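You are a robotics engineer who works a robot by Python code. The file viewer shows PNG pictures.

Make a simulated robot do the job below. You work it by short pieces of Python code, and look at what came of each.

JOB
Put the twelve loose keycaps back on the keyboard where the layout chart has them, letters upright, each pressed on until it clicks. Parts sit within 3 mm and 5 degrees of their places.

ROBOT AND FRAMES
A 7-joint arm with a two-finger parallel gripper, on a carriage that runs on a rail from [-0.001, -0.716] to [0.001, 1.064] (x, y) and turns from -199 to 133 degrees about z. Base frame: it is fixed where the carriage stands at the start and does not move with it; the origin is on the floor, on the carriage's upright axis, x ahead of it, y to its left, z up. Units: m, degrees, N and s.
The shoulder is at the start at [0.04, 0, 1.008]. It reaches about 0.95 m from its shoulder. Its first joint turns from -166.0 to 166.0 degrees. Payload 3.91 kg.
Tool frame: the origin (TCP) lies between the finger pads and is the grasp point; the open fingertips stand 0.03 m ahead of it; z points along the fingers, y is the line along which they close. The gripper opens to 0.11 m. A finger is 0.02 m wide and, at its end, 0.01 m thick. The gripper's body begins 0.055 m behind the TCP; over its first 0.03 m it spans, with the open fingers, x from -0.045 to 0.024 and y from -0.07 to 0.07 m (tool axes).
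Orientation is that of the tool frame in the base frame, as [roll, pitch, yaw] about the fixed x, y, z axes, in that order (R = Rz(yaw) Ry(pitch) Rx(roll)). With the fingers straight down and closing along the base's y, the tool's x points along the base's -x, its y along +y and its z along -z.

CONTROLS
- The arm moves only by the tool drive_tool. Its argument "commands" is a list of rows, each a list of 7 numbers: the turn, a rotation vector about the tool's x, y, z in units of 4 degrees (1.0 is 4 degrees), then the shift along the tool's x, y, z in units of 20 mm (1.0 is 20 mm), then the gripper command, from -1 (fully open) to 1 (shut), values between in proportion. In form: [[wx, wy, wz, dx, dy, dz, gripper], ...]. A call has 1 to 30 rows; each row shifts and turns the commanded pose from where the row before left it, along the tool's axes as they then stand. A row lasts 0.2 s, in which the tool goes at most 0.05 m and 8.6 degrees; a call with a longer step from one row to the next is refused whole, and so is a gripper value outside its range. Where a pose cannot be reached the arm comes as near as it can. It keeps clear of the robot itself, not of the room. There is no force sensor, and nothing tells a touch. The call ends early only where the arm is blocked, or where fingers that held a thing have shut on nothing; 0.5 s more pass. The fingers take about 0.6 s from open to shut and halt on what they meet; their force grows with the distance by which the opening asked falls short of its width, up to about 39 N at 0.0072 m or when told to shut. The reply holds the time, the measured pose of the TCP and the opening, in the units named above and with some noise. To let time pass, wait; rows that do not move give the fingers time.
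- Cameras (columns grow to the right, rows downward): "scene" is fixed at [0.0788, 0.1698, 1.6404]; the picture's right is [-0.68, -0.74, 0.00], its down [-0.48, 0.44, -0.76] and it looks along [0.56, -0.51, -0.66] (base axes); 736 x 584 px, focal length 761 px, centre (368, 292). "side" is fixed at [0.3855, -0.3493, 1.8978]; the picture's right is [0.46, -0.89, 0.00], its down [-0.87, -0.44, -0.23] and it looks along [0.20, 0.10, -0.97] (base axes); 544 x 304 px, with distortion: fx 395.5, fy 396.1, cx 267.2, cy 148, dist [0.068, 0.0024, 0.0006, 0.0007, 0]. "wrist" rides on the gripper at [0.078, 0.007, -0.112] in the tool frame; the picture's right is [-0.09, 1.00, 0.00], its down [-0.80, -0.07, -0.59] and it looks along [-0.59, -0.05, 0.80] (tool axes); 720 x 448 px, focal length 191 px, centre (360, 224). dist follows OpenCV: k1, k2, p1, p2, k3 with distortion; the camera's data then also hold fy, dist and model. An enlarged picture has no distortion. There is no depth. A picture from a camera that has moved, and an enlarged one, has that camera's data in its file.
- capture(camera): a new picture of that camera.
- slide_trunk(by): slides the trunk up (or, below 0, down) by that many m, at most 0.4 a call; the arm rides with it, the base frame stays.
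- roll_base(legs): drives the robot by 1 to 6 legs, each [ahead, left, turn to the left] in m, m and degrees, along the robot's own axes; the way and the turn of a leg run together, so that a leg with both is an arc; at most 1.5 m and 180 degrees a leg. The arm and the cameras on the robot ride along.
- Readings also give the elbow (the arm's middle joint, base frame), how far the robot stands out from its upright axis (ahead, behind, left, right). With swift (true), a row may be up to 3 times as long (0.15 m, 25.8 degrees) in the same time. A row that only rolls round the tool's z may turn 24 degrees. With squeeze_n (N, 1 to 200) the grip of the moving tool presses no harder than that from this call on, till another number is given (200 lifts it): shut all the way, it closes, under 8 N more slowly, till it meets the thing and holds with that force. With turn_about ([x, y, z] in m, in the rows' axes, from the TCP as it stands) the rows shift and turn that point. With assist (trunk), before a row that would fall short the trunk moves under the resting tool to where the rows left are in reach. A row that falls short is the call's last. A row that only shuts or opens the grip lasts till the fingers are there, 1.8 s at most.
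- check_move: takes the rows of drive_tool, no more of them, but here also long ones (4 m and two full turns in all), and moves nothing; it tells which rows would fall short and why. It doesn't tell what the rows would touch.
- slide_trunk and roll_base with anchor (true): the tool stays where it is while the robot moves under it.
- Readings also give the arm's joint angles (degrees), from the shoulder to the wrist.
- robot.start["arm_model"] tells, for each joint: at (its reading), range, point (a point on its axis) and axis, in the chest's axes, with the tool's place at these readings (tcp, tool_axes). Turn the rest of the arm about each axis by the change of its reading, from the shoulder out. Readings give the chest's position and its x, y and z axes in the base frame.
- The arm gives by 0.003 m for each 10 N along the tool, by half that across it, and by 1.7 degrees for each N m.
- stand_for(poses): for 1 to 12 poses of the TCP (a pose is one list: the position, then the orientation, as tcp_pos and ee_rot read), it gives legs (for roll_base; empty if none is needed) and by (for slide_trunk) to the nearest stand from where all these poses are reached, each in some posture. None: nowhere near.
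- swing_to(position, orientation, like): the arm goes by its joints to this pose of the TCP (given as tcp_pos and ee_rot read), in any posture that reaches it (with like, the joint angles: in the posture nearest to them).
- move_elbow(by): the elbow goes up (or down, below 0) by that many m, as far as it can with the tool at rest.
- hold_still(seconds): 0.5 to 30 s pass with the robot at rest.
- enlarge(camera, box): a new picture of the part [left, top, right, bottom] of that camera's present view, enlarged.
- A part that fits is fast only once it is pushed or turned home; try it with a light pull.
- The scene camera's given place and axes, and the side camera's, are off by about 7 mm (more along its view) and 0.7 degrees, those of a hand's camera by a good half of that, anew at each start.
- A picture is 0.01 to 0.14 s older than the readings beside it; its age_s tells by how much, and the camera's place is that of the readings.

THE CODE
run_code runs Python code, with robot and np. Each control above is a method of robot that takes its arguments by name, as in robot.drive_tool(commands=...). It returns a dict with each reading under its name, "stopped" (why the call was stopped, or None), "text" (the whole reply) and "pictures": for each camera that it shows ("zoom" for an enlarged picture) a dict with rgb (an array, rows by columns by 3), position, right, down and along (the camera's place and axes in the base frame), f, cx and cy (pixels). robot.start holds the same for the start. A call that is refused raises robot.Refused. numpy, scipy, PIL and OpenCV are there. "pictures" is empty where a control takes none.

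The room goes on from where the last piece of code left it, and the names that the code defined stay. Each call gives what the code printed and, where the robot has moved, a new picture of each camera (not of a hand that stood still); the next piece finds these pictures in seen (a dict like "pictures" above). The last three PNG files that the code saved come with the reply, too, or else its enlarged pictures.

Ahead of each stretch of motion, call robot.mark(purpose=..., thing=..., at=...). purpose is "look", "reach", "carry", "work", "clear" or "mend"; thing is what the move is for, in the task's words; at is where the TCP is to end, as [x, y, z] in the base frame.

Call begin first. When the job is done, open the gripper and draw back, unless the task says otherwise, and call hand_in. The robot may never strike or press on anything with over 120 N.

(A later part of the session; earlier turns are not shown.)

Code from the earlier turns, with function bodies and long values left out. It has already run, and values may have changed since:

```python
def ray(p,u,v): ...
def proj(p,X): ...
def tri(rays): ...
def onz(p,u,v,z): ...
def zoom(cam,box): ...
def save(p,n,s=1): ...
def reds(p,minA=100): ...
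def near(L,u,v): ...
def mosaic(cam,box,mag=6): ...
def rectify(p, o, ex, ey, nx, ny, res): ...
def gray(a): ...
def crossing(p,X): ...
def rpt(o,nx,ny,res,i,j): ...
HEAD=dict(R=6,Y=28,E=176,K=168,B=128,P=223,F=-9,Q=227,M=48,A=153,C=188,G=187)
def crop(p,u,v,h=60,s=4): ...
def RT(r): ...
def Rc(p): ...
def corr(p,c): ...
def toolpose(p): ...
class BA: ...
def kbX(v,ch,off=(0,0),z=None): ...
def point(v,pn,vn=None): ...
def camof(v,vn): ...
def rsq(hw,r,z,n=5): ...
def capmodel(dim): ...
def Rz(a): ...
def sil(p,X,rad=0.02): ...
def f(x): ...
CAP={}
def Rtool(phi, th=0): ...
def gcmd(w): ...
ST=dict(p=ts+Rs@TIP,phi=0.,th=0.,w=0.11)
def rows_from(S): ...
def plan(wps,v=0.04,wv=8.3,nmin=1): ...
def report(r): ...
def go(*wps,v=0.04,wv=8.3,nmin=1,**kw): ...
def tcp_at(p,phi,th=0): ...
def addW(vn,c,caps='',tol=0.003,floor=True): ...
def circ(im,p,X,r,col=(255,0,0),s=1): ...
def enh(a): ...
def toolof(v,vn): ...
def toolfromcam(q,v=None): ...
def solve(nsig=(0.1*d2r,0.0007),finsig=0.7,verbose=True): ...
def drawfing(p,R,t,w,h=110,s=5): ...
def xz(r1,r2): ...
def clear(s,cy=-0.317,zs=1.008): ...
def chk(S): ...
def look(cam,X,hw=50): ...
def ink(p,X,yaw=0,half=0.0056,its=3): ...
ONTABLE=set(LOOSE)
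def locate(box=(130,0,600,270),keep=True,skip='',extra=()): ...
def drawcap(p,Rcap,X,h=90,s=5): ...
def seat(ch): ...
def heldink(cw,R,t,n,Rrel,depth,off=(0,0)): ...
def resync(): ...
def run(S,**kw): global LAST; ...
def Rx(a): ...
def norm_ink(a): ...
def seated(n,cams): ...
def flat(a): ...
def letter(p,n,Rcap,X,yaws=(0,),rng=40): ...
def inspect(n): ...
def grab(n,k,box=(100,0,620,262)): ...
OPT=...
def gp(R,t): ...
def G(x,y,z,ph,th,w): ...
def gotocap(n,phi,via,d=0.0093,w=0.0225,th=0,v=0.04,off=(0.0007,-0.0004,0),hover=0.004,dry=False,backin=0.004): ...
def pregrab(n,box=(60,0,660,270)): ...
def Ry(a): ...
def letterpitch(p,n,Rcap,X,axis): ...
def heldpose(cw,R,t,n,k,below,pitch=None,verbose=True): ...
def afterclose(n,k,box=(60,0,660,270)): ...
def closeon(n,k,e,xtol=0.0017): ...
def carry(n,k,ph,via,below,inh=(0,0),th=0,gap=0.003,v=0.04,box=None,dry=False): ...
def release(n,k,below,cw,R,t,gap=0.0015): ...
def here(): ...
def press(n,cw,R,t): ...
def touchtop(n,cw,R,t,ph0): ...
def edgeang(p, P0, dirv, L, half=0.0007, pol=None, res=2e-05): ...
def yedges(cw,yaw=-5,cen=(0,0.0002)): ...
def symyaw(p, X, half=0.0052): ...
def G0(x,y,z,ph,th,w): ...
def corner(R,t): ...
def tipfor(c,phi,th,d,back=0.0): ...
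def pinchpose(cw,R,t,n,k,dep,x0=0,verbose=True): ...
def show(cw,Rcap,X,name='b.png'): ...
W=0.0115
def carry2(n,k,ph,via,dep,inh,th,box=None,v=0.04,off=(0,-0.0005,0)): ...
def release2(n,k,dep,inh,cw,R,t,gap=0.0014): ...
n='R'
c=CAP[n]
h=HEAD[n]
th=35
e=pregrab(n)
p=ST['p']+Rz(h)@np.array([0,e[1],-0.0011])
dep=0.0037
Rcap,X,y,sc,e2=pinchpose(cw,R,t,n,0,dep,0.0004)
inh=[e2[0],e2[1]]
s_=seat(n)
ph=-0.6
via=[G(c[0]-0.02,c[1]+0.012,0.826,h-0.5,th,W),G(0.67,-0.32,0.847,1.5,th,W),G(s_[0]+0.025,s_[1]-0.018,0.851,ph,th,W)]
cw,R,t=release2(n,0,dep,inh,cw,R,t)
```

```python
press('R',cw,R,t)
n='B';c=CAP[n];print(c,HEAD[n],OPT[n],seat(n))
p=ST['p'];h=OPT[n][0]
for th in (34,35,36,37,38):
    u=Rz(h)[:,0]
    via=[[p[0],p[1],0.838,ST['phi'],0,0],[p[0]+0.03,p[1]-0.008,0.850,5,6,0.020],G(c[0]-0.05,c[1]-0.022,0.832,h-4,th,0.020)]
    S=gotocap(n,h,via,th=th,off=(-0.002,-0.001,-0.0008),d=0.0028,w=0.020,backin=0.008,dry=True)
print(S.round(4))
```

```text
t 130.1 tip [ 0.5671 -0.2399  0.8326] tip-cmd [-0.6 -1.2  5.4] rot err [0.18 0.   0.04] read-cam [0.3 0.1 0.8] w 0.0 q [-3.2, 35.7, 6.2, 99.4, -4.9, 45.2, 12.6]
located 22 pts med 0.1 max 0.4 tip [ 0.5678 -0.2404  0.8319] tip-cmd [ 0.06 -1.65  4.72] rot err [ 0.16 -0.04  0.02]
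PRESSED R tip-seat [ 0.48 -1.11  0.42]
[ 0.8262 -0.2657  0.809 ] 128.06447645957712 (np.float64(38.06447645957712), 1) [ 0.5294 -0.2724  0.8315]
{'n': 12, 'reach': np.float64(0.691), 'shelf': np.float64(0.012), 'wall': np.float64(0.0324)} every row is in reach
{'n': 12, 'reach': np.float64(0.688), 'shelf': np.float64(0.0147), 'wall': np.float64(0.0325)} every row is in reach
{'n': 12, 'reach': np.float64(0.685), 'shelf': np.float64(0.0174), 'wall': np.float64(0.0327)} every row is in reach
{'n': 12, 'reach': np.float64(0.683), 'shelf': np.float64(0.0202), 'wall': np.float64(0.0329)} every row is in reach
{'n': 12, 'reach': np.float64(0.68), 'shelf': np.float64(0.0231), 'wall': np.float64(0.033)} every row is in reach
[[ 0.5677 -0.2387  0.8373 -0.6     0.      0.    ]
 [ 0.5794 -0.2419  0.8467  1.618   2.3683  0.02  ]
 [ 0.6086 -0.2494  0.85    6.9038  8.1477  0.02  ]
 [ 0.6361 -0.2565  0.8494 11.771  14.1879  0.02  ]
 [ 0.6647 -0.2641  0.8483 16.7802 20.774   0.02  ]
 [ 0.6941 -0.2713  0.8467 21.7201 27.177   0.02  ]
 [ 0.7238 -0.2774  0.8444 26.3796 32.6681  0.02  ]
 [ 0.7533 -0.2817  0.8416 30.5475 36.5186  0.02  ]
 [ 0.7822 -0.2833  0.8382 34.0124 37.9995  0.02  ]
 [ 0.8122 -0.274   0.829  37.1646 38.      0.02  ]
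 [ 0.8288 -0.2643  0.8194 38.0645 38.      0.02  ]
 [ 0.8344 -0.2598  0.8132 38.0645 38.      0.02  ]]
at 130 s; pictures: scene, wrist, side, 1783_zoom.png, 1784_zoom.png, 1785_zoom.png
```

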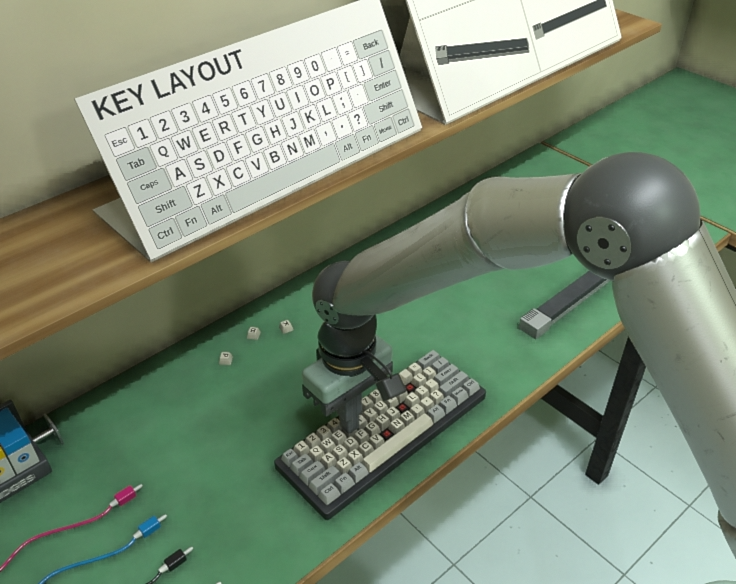

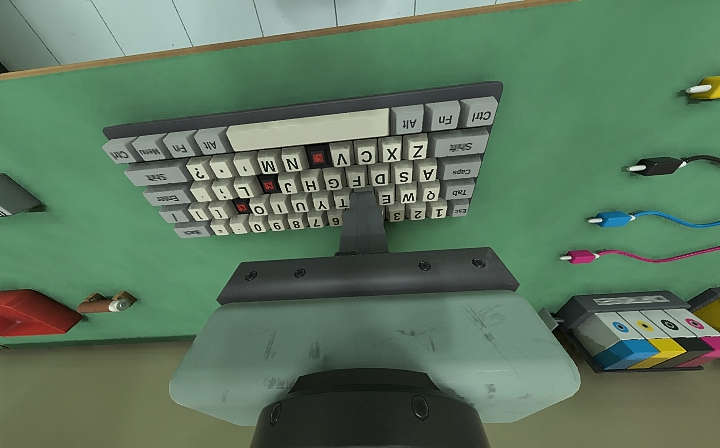

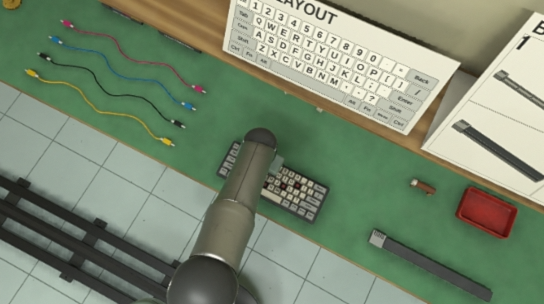

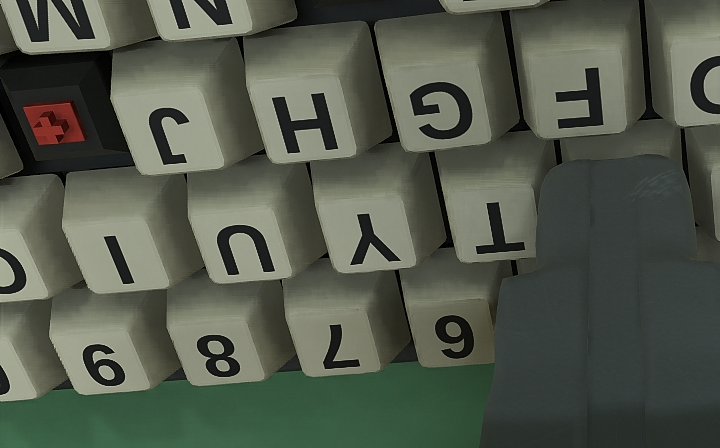

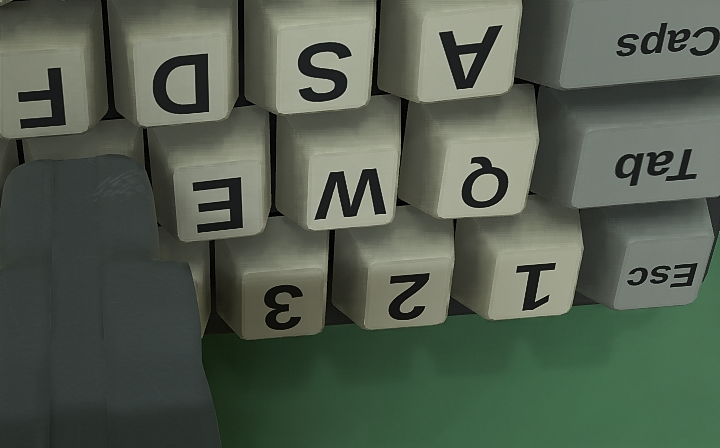

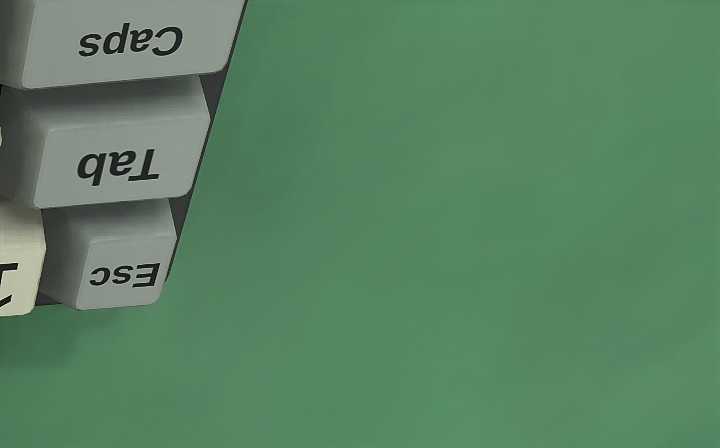

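```python
th=36
via=[[p[0],p[1],0.838,ST['phi'],0,0],[p[0]+0.03,p[1]-0.008,0.850,5,6,0.020],G(c[0]-0.05,c[1]-0.020,0.831,h-4,th,0.020)]
S=gotocap(n,h,via,th=th,off=(-0.002,-0.001,-0.0008),d=0.0024,w=0.020,backin=0.008,dry=True)
s_=seat(n)
S2=np.vstack([S,[G(0.80,-0.266,0.826,30,th,W),G(0.75,-0.267,0.84,10,th,W),G(0.70,-0.268,0.847,-15,th,W),G(0.65,-0.27,0.847,-40,th,W),G(0.60,-0.27,0.847,-65,th,W),G(s_[0]+0.025,s_[1],0.85,-85,th,W),G(s_[0],s_[1],0.844,-90,th,W),G(s_[0],s_[1],0.833,-90,th,W),np.r_[s_,-90,0,0]]])
tx=robot.check_move(commands=rows_from(S2))['text'];print(tx)
assert 'every row' in tx
gotocap(n,h,via,th=th,off=(-0.002,-0.001,-0.0008),d=0.0024,w=0.020,backin=0.008)
e=pregrab(n)
```

```text
{'n': 12, 'reach': np.float64(0.685), 'shelf': np.float64(0.0179), 'wall': np.float64(0.0327)} every row is in reach
every row is in reach
{'n': 12, 'reach': np.float64(0.685), 'shelf': np.float64(0.0179), 'wall': np.float64(0.0327)} every row is in reach
t 133.0 tip [ 0.8347 -0.2616  0.8153] tip-cmd [ 0.2 -1.9  2. ] rot err [ 0.31  0.34 -0.26] read-cam [ 0.6 -0.   0.8] w 0.0198 q [17.9, 67.0, 34.5, 56.4, -9.3, 34.8, -41.5]
located 3 pts med 0.09 max 0.16 tip [ 0.8346 -0.2625  0.8141] tip-cmd [ 0.12 -2.8   0.79] rot err [ 0.25  0.37 -0.27]
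cap-grip [-0.55  2.64  0.79]
  R scene [-0.34 -0.1 ] yaw -1.0 score 0.99
at 133 s; pictures: scene, wrist, side, a.png
```

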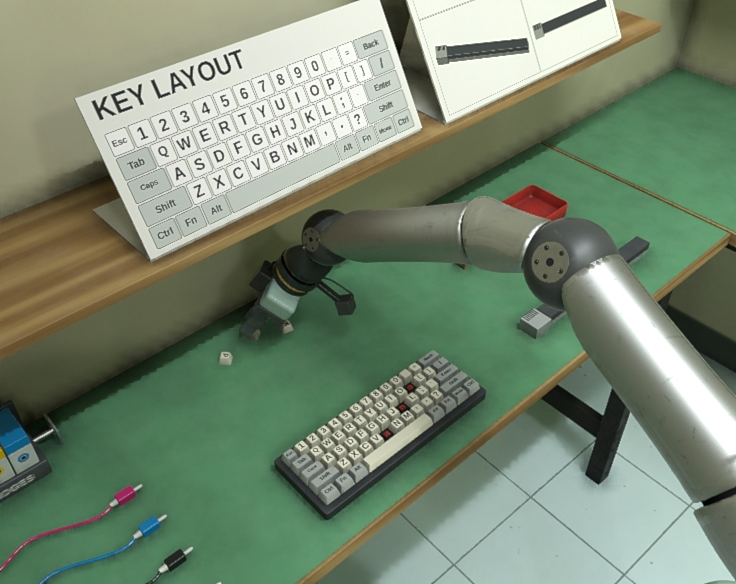

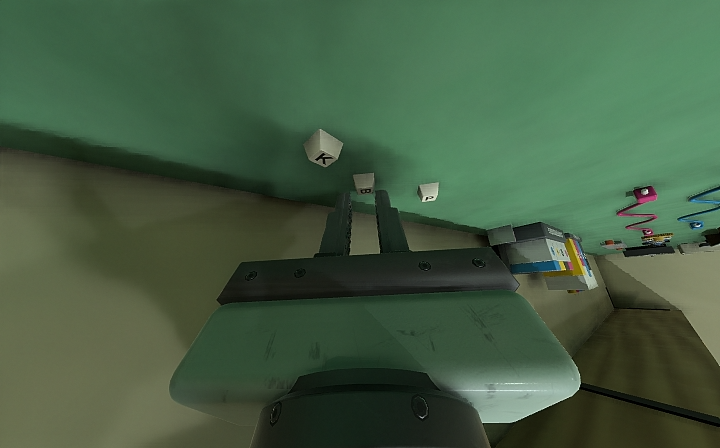

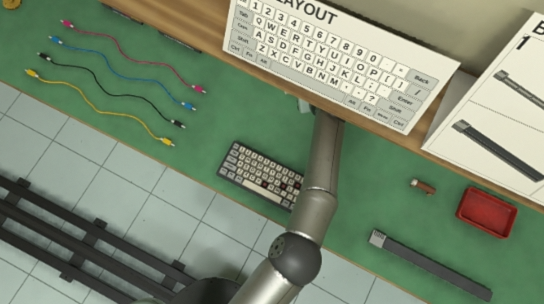

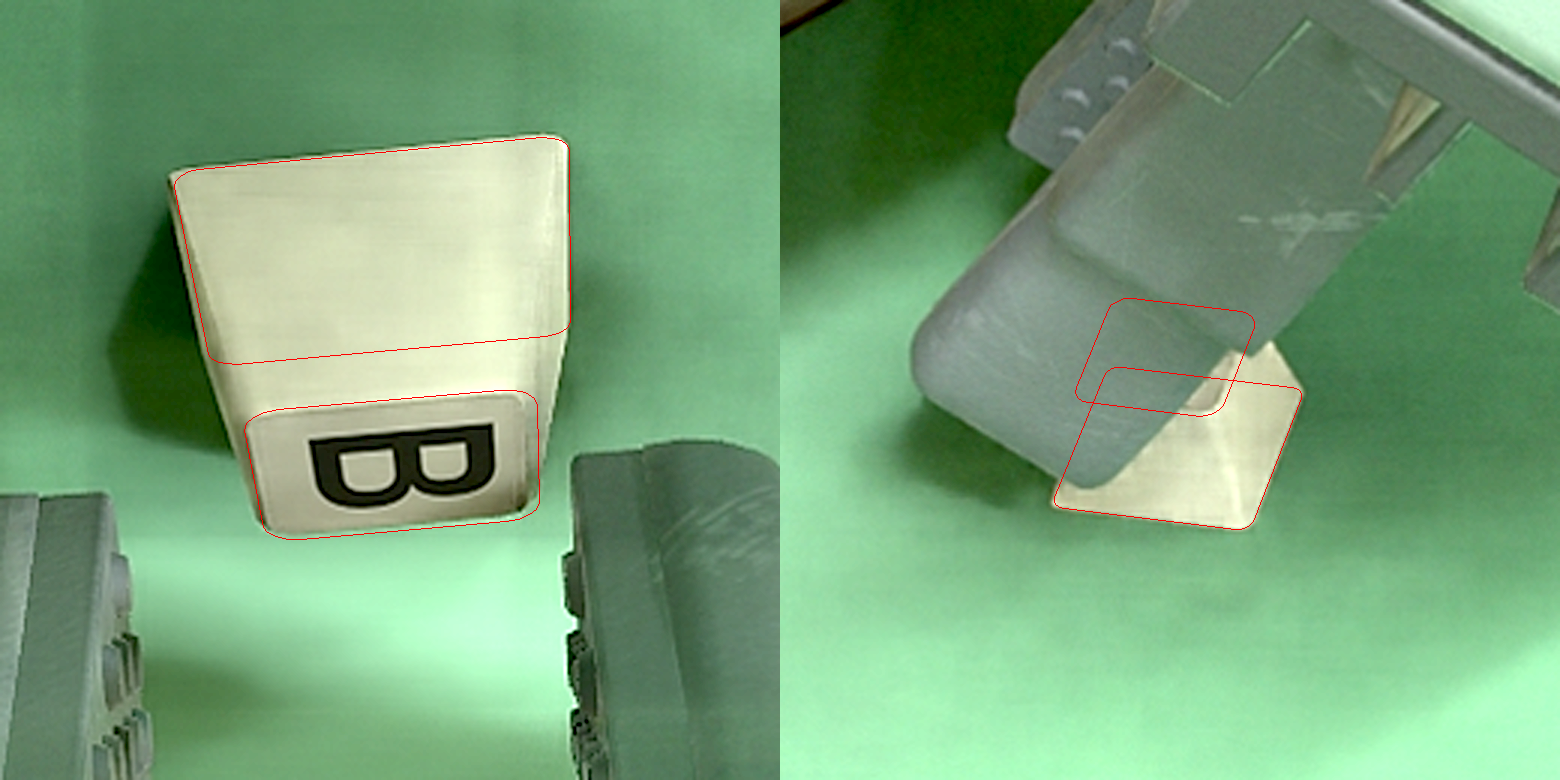

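```python
p=ST['p']+Rz(h)@np.array([-0.0014,0.0023,-0.0019])
run([np.r_[p,h,th,0.020]])
e=pregrab(n,box=(240,100,480,250))
```

```text
t 133.5 tip [ 0.8338 -0.2612  0.8114] tip-cmd [ 1.8 -2.5  0.1] rot err [ 0.3   0.25 -0.29] read-cam [-0.9  0.4  1.6] w 0.0198 q [18.1, 66.8, 34.4, 57.4, -9.3, 33.9, -41.4]
located 2 pts med 0.04 max 0.05 tip [ 0.8326 -0.2616  0.8114] tip-cmd [ 0.59 -2.82  0.02] rot err [ 0.32  0.28 -0.26]
cap-grip [0.49 0.65 3.48]
  R scene [-0.34 -0.1 ] yaw -1.0 score 0.99
at 134 s; pictures: scene, wrist, side, a.png
```

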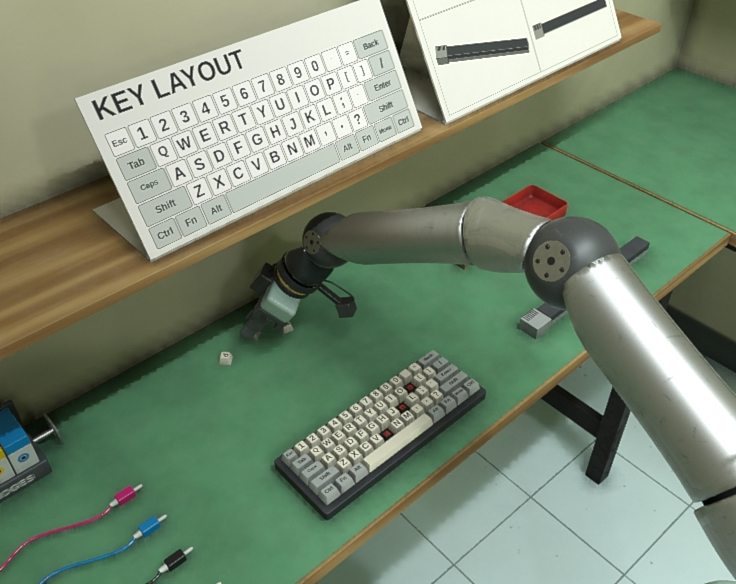

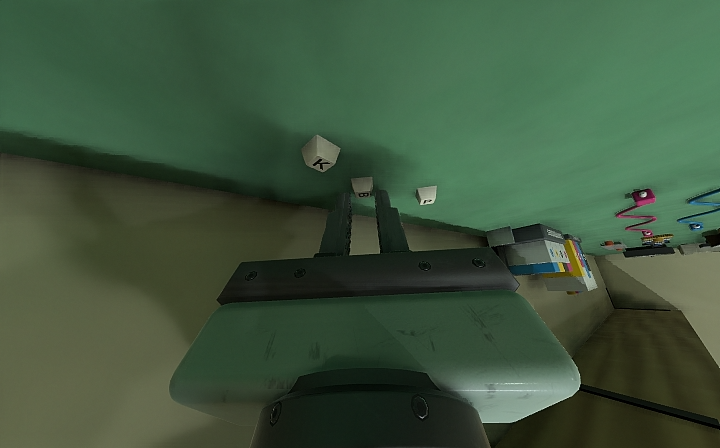

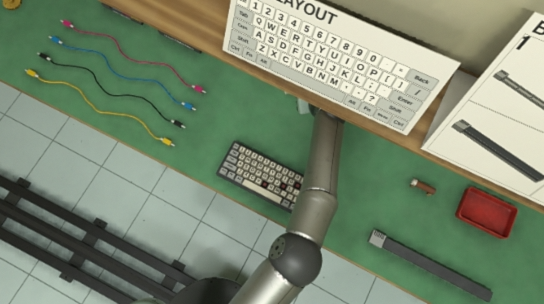

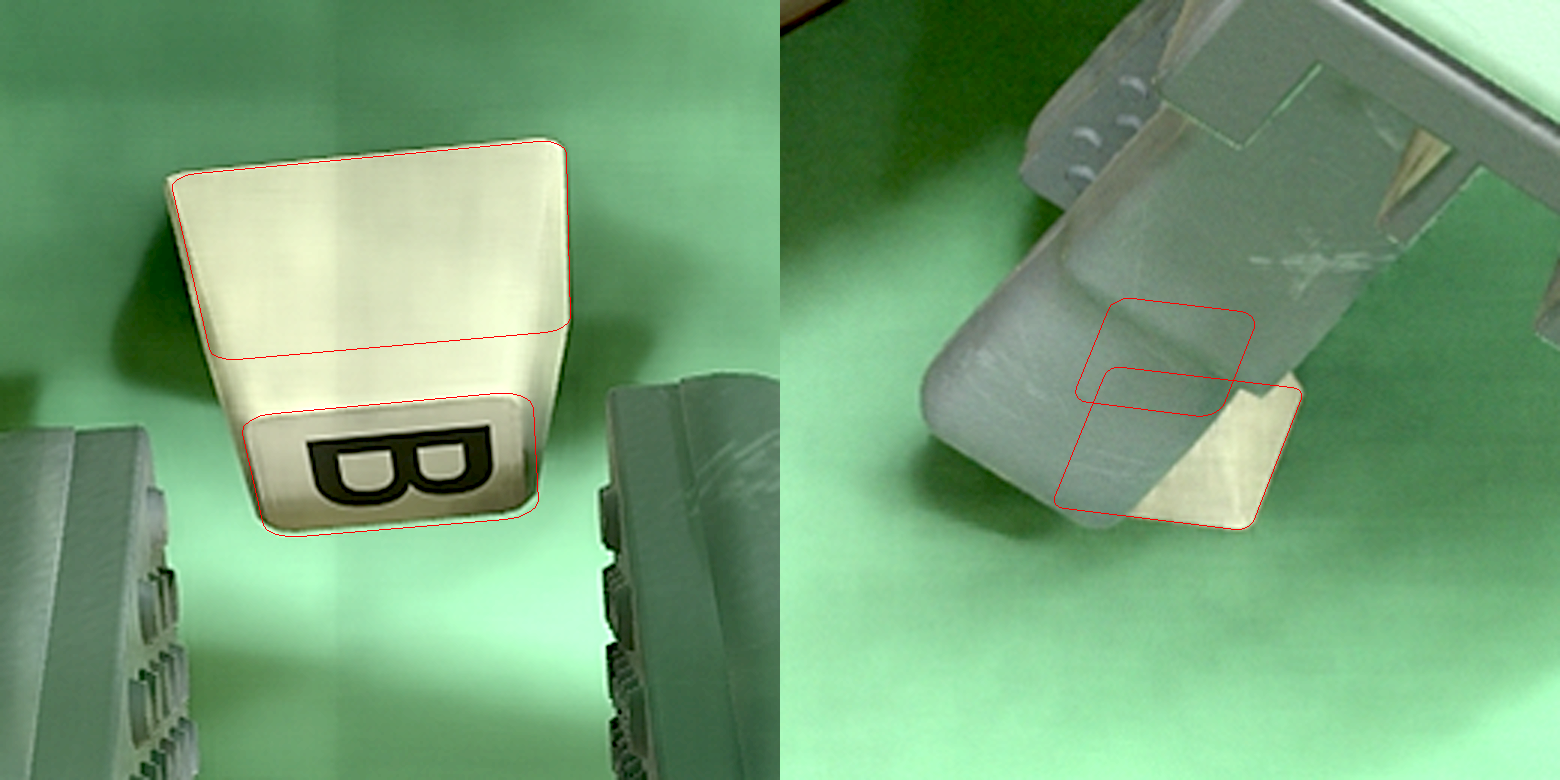

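```python
p=ST['p']+Rz(h)@np.array([0,0.0005,0.0002])
ONTABLE.discard(n)
run([np.r_[p,h,th,0.020],np.r_[p,h,th,W]])
cw,R,t=locate(box=(240,100,480,250))
dep=0.0037
Rcap,X,y,sc,e2=pinchpose(cw,R,t,n,90,dep,0.0005);print((X-c)*1000)
show(cw,Rcap,X)
```

```text
t 134.2 tip [ 0.8324 -0.261   0.8115] tip-cmd [ 0.7 -2.6 -0. ] rot err [ 0.28  0.19 -0.31] read-cam [ 0.  -0.2  0.8] w 0.0137 q [18.2, 66.6, 34.4, 57.8, -9.3, 33.7, -41.3]
located 2 pts med 0.03 max 0.03 tip [ 0.8318 -0.2612  0.8116] tip-cmd [ 0.13 -2.83 -0.01] rot err [ 0.3  0.2 -0.3]
pinched: top centre in hand [0.86 0.32 3.7 ] yaw 1.85 score 0.98 pitch -0.1
[-0.2428  0.3421  0.3868]
at 134 s; pictures: scene, wrist, side, b.png
```

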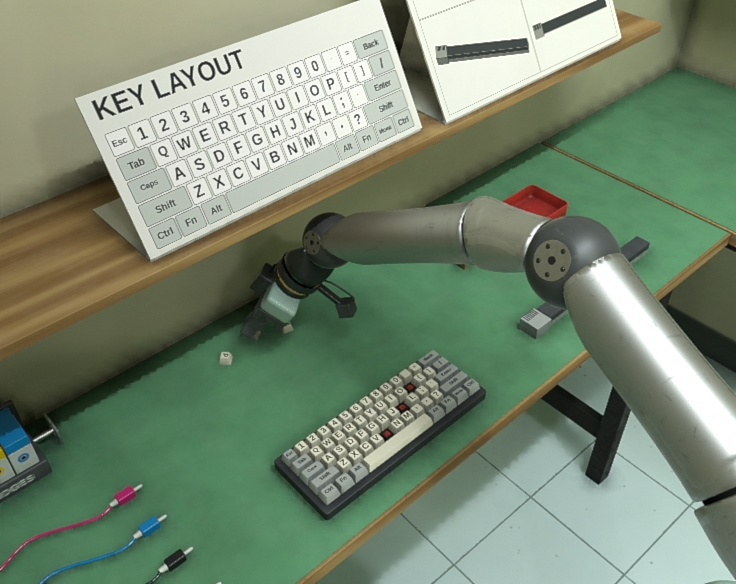

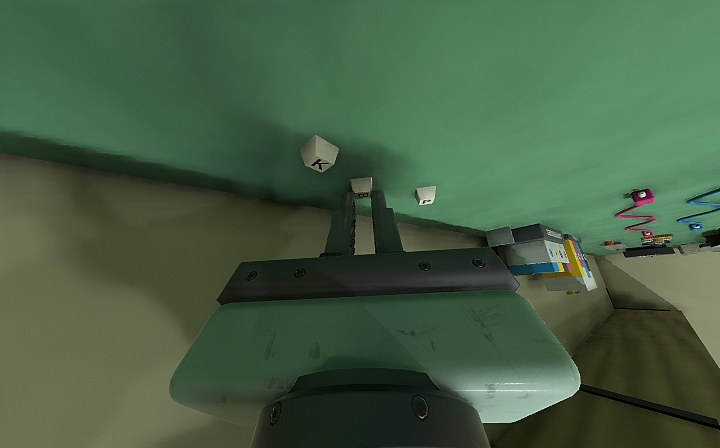

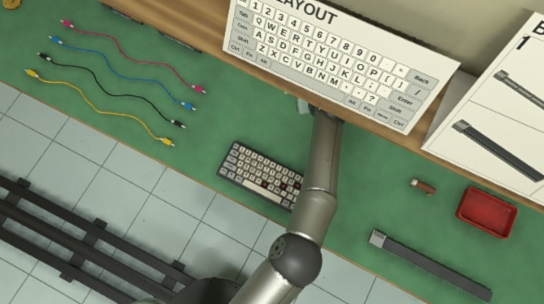

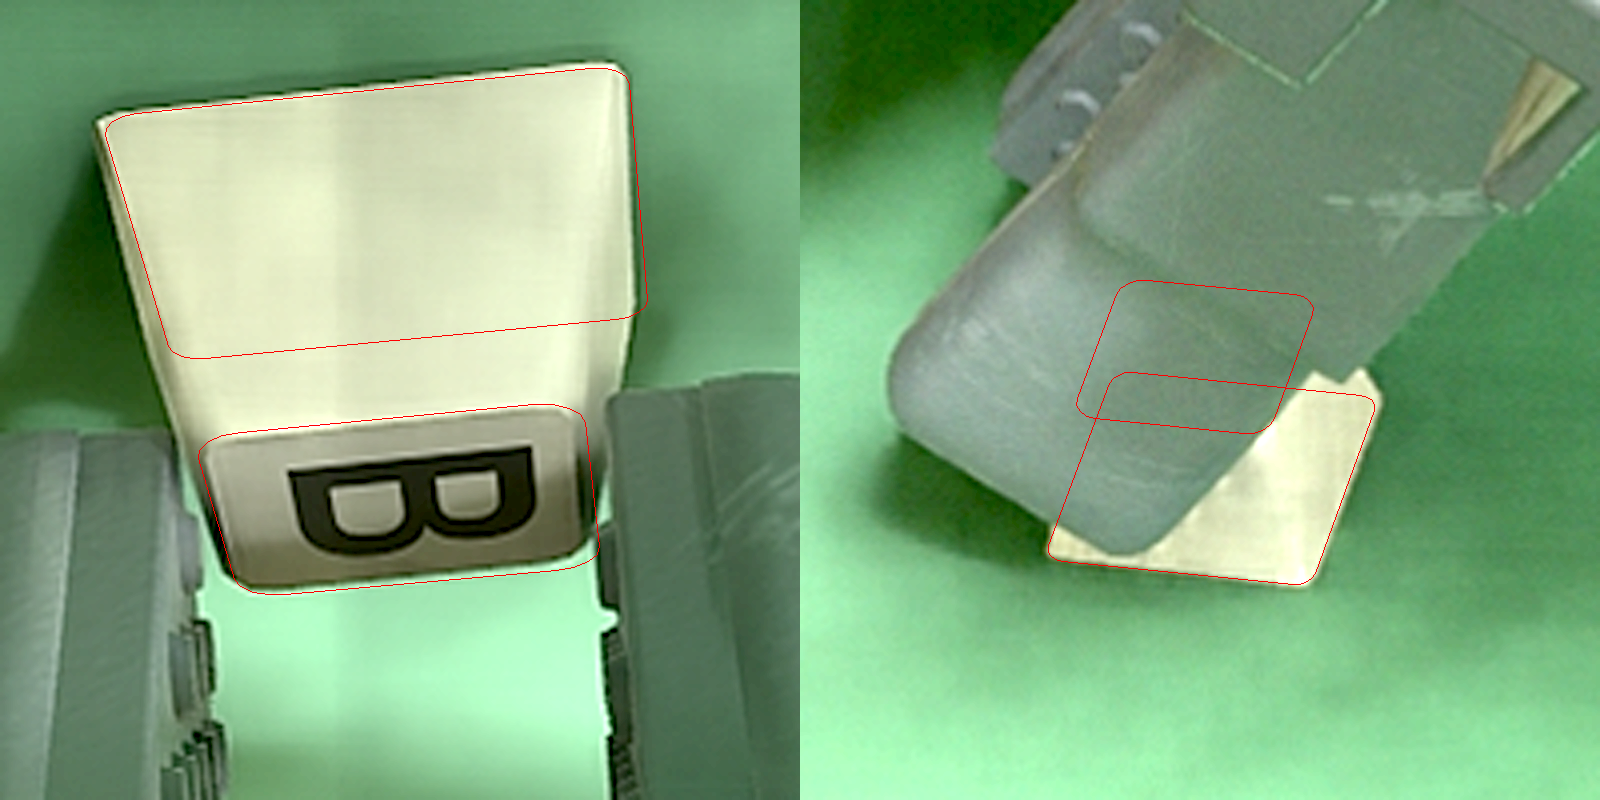

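```python
inh=[0.0006,0.0002];s_=seat(n);ph=-90.8
via=[G(c[0]-0.025,c[1]-0.001,0.826,h-5,th,W),G(0.68,-0.269,0.847,-25,th,W),G(s_[0]+0.022,s_[1]+0.001,0.851,ph+4,th,W)]
print(chk(plan(via)))
cw,R,t=carry2(n,90,ph,via,dep,inh,th,off=(-0.0005,-0.0005,0),box=(200,20,520,240))
```

```text
{'n': 19, 'reach': np.float64(0.67), 'shelf': np.float64(0.0201), 'wall': np.float64(0.0481)}
{'n': 19, 'reach': np.float64(0.669), 'shelf': np.float64(0.02), 'wall': np.float64(0.0487)} every row is in reach
t 138.4 tip [ 0.529  -0.2804  0.8437] tip-cmd [-0.6 -1.   2.4] rot err [ 0.19  0.28 -0.11] read-cam [-0.6  0.5  1.7] w 0.0136 q [-62.6, 59.1, -64.5, 102.4, 19.9, 53.8, 88.6]
located 17 pts med 0.09 max 0.57 tip [ 0.53   -0.2797  0.843 ] tip-cmd [ 0.43 -0.25  1.69] rot err [ 0.22  0.17 -0.15]
pinched: top centre in hand [0.19 0.31 3.7 ] yaw 1.77 score 0.97 pitch 0.0
top-seat [1.063  0.6695 9.4143] world yaw [0.22 0.17 0.82]
at 138 s; pictures: scene, wrist, side, b.png
```

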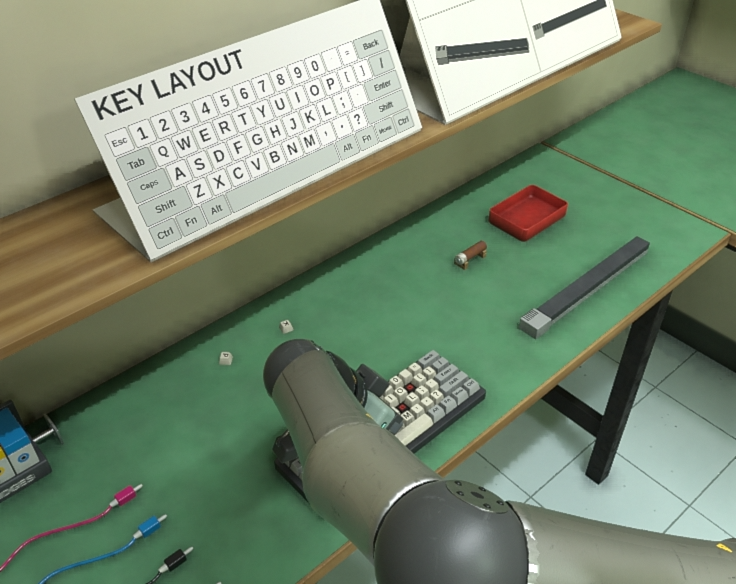

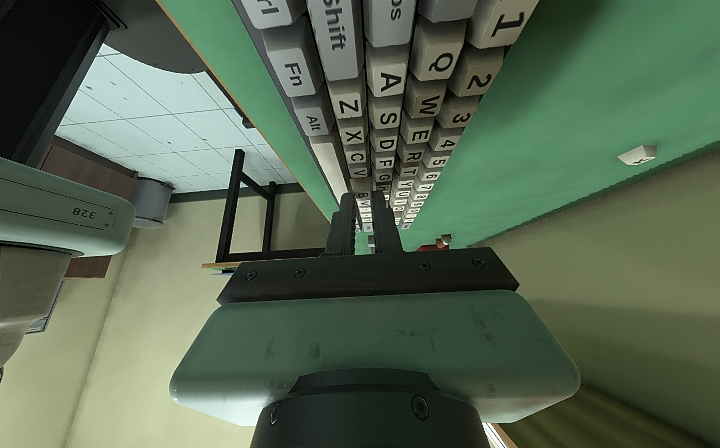

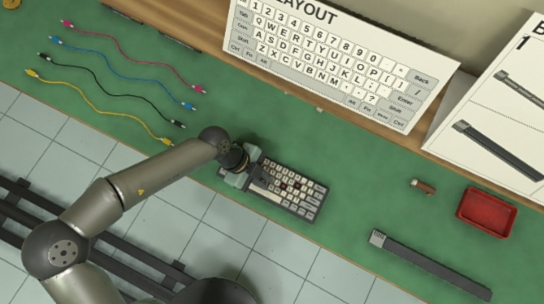

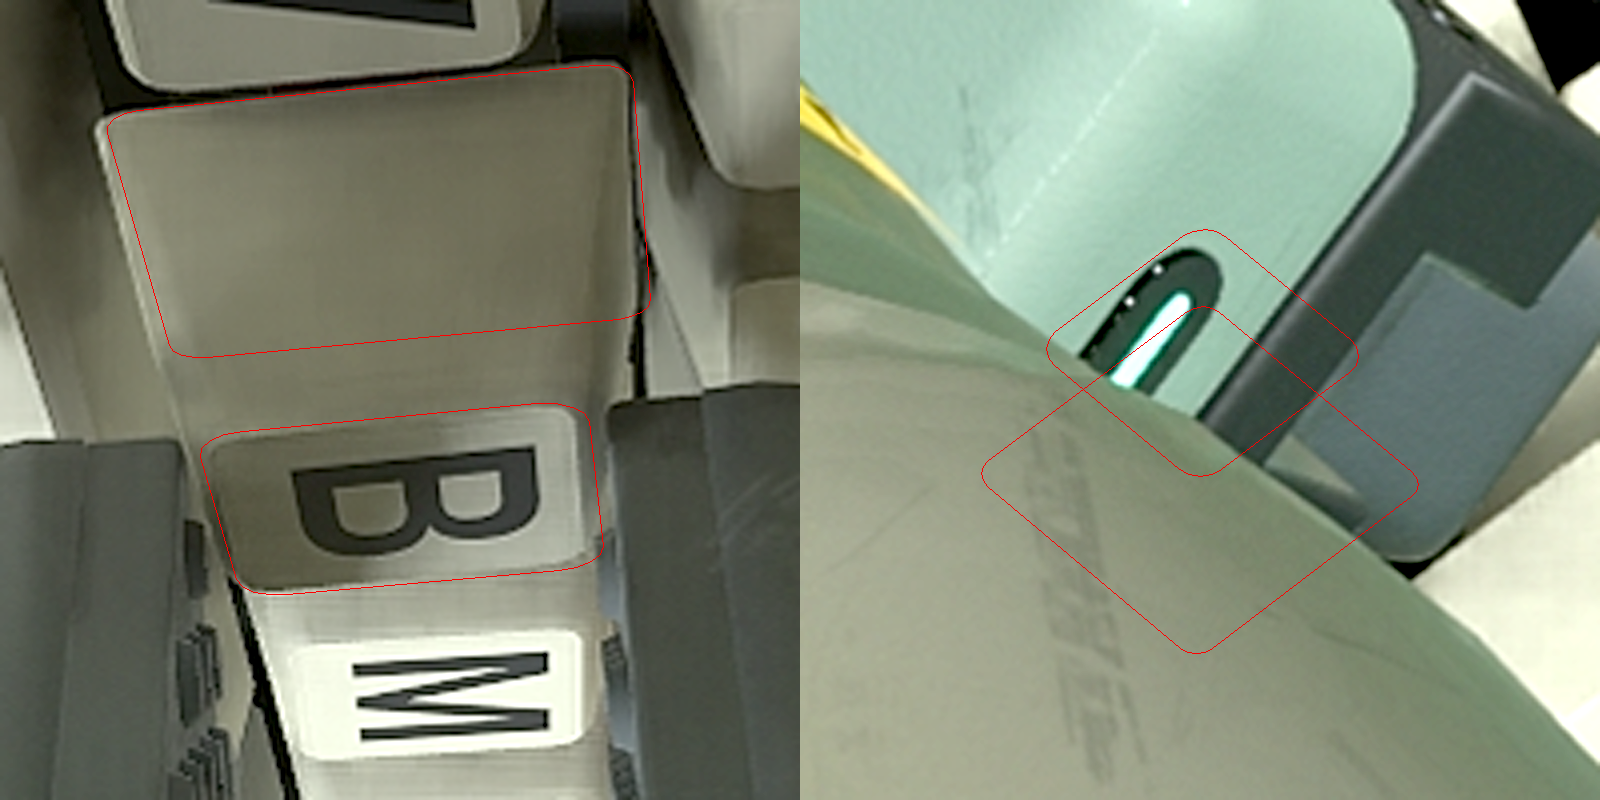

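```python
KBOX=(200,20,520,240)
cw,R,t=release2(n,90,dep,inh,cw,R,t)
```

```text
corr [-1.06 -0.67 -4.32]
t 139.3 tip [ 0.5284 -0.2813  0.8381] tip-cmd [-0.2 -1.2  1.1] rot err [ 0.28  0.31 -0.13] read-cam [-0.3  1.5  1.7] w 0.0192 q [-62.4, 59.4, -64.1, 102.5, 20.2, 53.3, 88.7]
located 17 pts med 0.11 max 0.38 tip [ 0.5297 -0.2801  0.8381] tip-cmd [ 1.2  -0.    1.07] rot err [ 0.25  0.23 -0.12]
  B wrist [ 0.09 -2.21] yaw -0.7 score 0.97
  B scene [ 3.57 -0.5 ] yaw 10.3 score 0.26
at 139 s; pictures: scene, wrist, side, a.png
```

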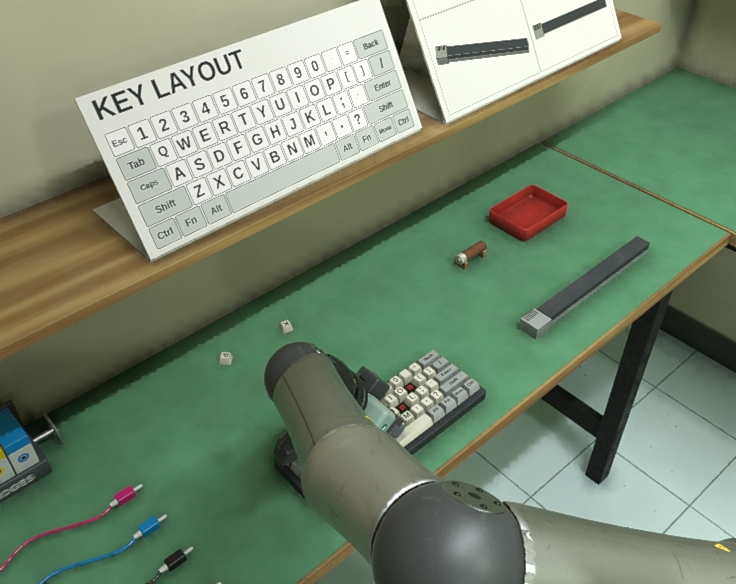

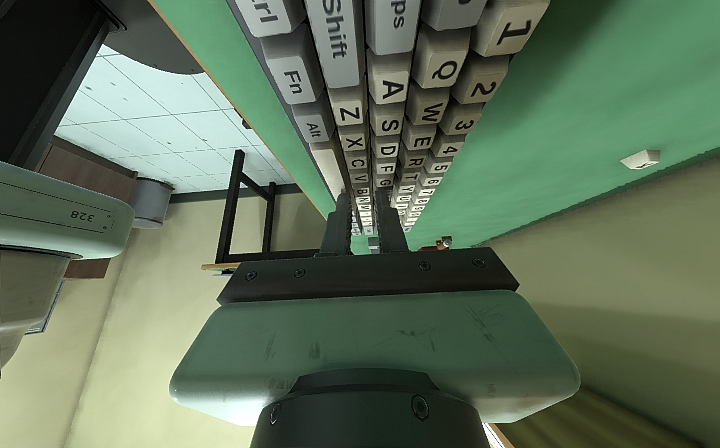

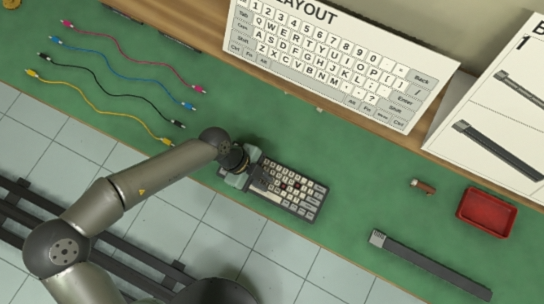

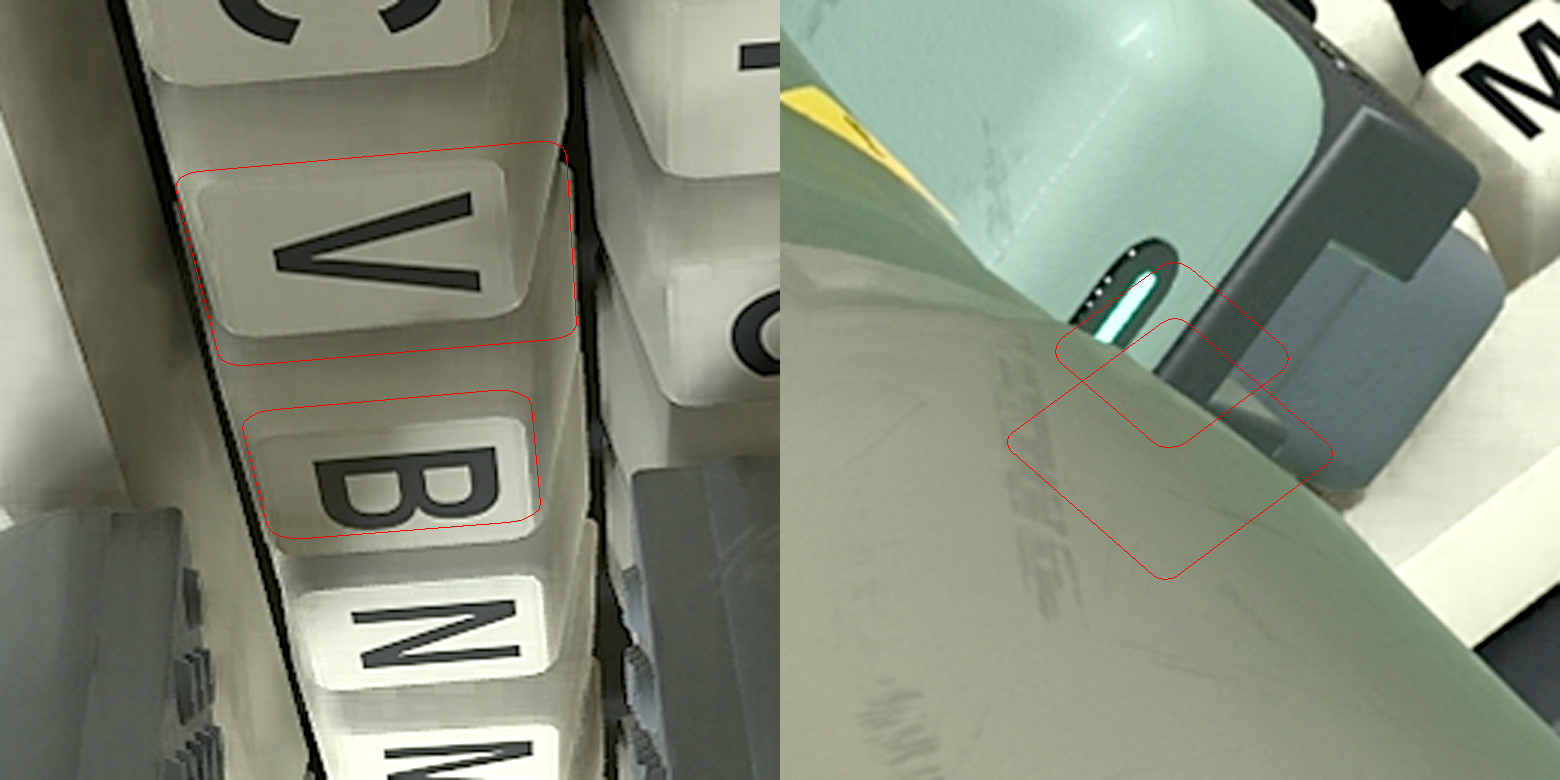

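```python
press('B',cw,R,t)
print(LAST['text'])
n='P';c=CAP[n];print(c,HEAD[n],OPT[n],seat(n))
p=ST['p'];h=OPT[n][0]
for th in (32,33,34,35,36):
    via=[[p[0],p[1],0.838,ST['phi'],0,0],[p[0]+0.03,p[1]+0.011,0.850,-85,5,0.020],G(c[0]-0.05,c[1]+0.012,0.831,h-4,th,0.020)]
    S=gotocap(n,h,via,th=th,off=(-0.001,-0.001,-0.000),d=0.0028,w=0.020,backin=0.008,dry=True)
print(S.round(4))
```

```text
t 141.3 tip [ 0.5275 -0.2731  0.8317] tip-cmd [-0.7 -0.7  6.4] rot err [ 0.11 -0.1   0.04] read-cam [ 1.5 -0.   2.7] w 0.0001 q [-40.3, 39.8, -46.8, 108.6, 38.6, 48.6, 64.3]
located 14 pts med 0.16 max 0.64 tip [ 0.5288 -0.2729  0.8318] tip-cmd [ 0.58 -0.51  6.45] rot err [ 0.06 -0.16  0.08]
PRESSED B tip-seat [-0.62 -0.51  0.38]
clock: 141.3
tcp_pos: [0.529, -0.2732, 0.8644]
ee_rot: [179.9, -0.2, 89.4]
gripper_width: 0.0001
joint angles: [-40.3, 39.8, -46.8, 108.6, 38.6, 48.6, 64.3]
elbow: [0.2607, -0.1661, 1.2846]
joints allow a turn about the tool's z of: [130.0, -320.0]
trunk travel left (down, up): [-0.453, 0.137]
robot x, y, heading: [0.0014, -0.32, 0.2]
stands out: [0.585, 0.209, 1.592, 0.61]
chest position: [-0.0008, -0.3168, 1.0085]
chest axes: [[1.0, 0.0046, 0.0007], [-0.0046, 1.0, 0.0001], [-0.0007, -0.0001, 1.0]]
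[ 0.8102 -0.2024  0.809 ] 223.8793526635105 (np.float64(-46.1206473364895), 1) [ 0.5673 -0.3531  0.8315]
{'n': 12, 'reach': np.float64(0.718), 'shelf': np.float64(0.0138), 'wall': np.float64(0.0414)} every row is in reach
{'n': 12, 'reach': np.float64(0.716), 'shelf': np.float64(0.0162), 'wall': np.float64(0.0425)} every row is in reach
{'n': 12, 'reach': np.float64(0.715), 'shelf': np.float64(0.0186), 'wall': np.float64(0.0436)} every row is in reach
{'n': 13, 'reach': np.float64(0.713), 'shelf': np.float64(0.0214), 'wall': np.float64(0.0447)} every row is in reach
{'n': 13, 'reach': np.float64(0.712), 'shelf': np.float64(0.024), 'wall': np.float64(0.0457)} every row is in reach
[[  0.5282  -0.2724   0.8364 -90.8      0.       0.    ]
 [  0.5387  -0.2685   0.8463 -88.7252   1.7816   0.02  ]
 [  0.5681  -0.2579   0.85   -83.1633   6.6552   0.02  ]
 [  0.595   -0.2473   0.8496 -78.0802  11.6444   0.02  ]
 [  0.6227  -0.2357   0.8487 -72.8103  17.1524   0.02  ]
 [  0.6511  -0.2241   0.8473 -67.537   22.7086   0.02  ]
 [  0.6798  -0.2135   0.8454 -62.4436  27.8422   0.02  ]
 [  0.7086  -0.2047   0.8431 -57.7136  32.0824   0.02  ]
 [  0.7374  -0.1988   0.8402 -53.5303  34.9585   0.02  ]
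 [  0.7658  -0.1966   0.8368 -50.0768  36.       0.02  ]
 [  0.7967  -0.1986   0.8274 -46.9506  36.       0.02  ]
 [  0.8123  -0.202    0.818  -46.1206  36.       0.02  ]
 [  0.8169  -0.2073   0.8121 -46.1206  36.       0.02  ]]
at 141 s; pictures: scene, wrist, side, 1895_zoom.png, 1896_zoom.png, 1897_zoom.png
```

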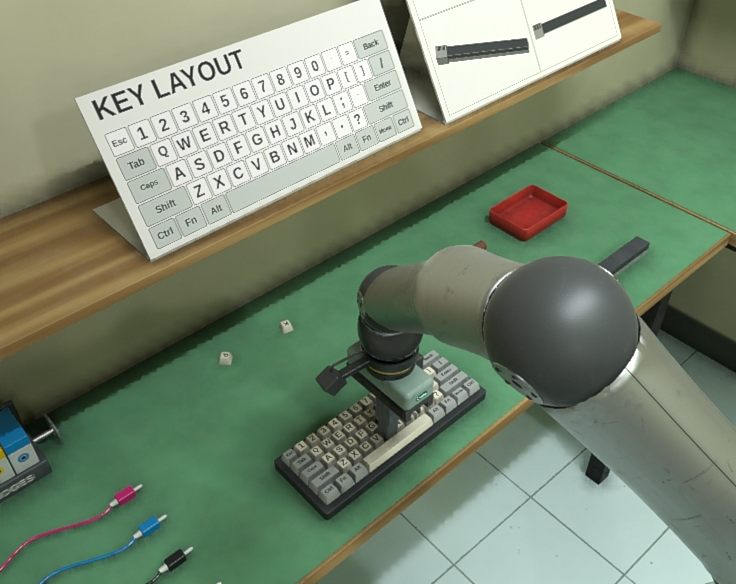

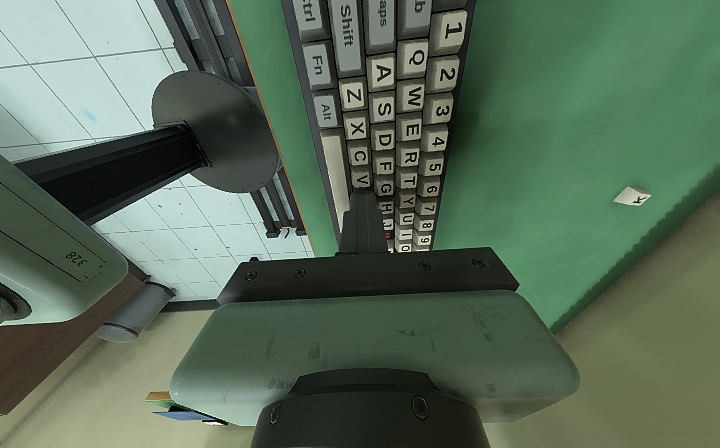

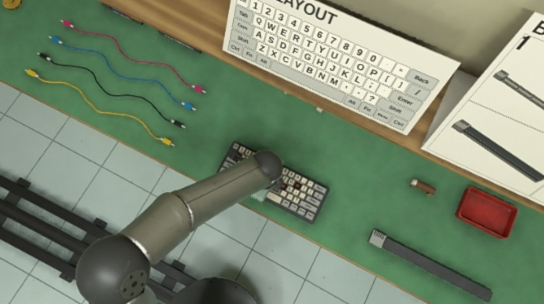

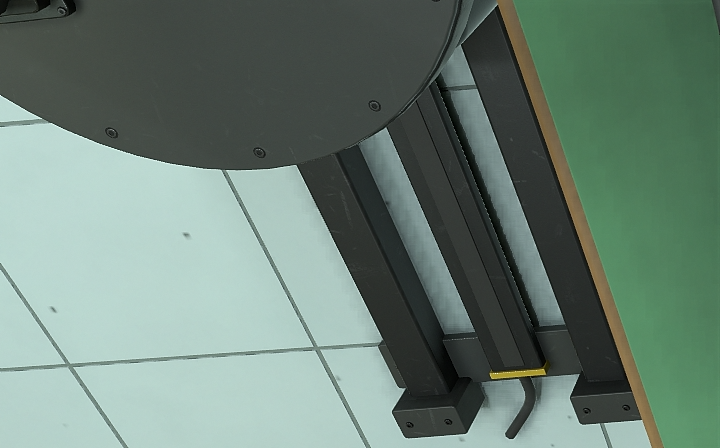

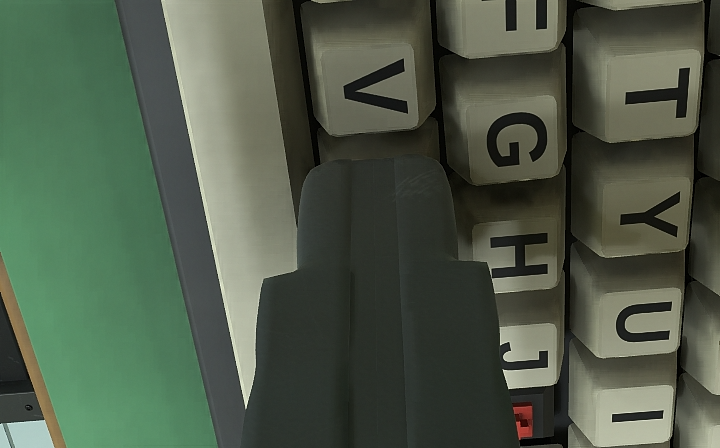

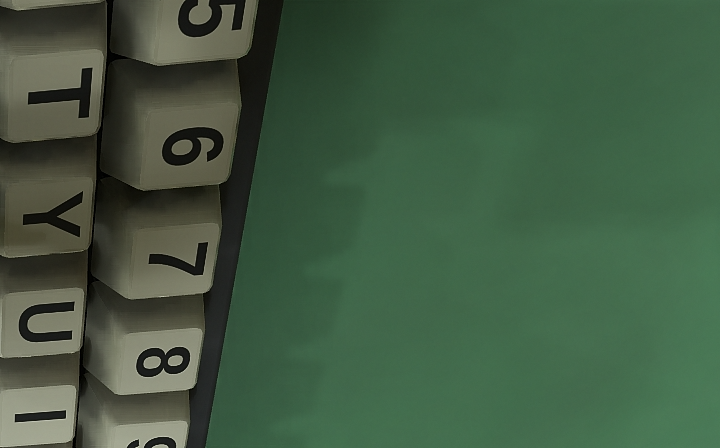

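```python
th=34
via=[[p[0],p[1],0.838,ST['phi'],0,0],[p[0]+0.03,p[1]+0.011,0.850,-85,5,0.020],G(c[0]-0.05,c[1]+0.012,0.831,h-4,th,0.020)]
kw=dict(th=th,off=(-0.0005,-0.0008,0.0),d=0.0022,w=0.020,backin=0.008)
S=gotocap(n,h,via,dry=True,**kw)
s_=seat(n)
S2=np.vstack([S,[G(0.785,-0.215,0.826,-38,th,W),G(0.74,-0.245,0.84,-15,th,W),G(0.70,-0.27,0.847,10,th,W),G(0.66,-0.295,0.847,40,th,W),G(0.62,-0.32,0.847,65,th,W),G(s_[0]+0.02,s_[1]+0.012,0.85,85,th,W),G(s_[0],s_[1],0.844,90,th,W),G(s_[0],s_[1],0.833,90,th,W),np.r_[s_,90,0,0]]])
tx=robot.check_move(commands=rows_from(S2))['text'];print(tx)
assert 'every row' in tx
gotocap(n,h,via,**kw)
e=pregrab(n)
```

```text
{'n': 12, 'reach': np.float64(0.714), 'shelf': np.float64(0.0188), 'wall': np.float64(0.0441)} every row is in reach
every row is in reach
{'n': 12, 'reach': np.float64(0.714), 'shelf': np.float64(0.0188), 'wall': np.float64(0.0441)} every row is in reach
t 144.1 tip [ 0.8163 -0.2083  0.8134] tip-cmd [-0.2 -0.7  1. ] rot err [0.43 0.17 0.06] read-cam [-0.2  0.6  2.2] w 0.0201 q [-31.6, 75.0, -47.2, 43.9, 17.7, 53.5, 59.7]
located 2 pts med 0.1 max 0.11 tip [ 0.8156 -0.2076  0.8133] tip-cmd [-0.92 -0.04  0.93] rot err [0.36 0.19 0.05]
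cap-grip [ 0.88 -0.23  1.21]
  B scene [4.5  3.46] yaw -8.0 score 0.5
at 144 s; pictures: scene, wrist, side, a.png
```

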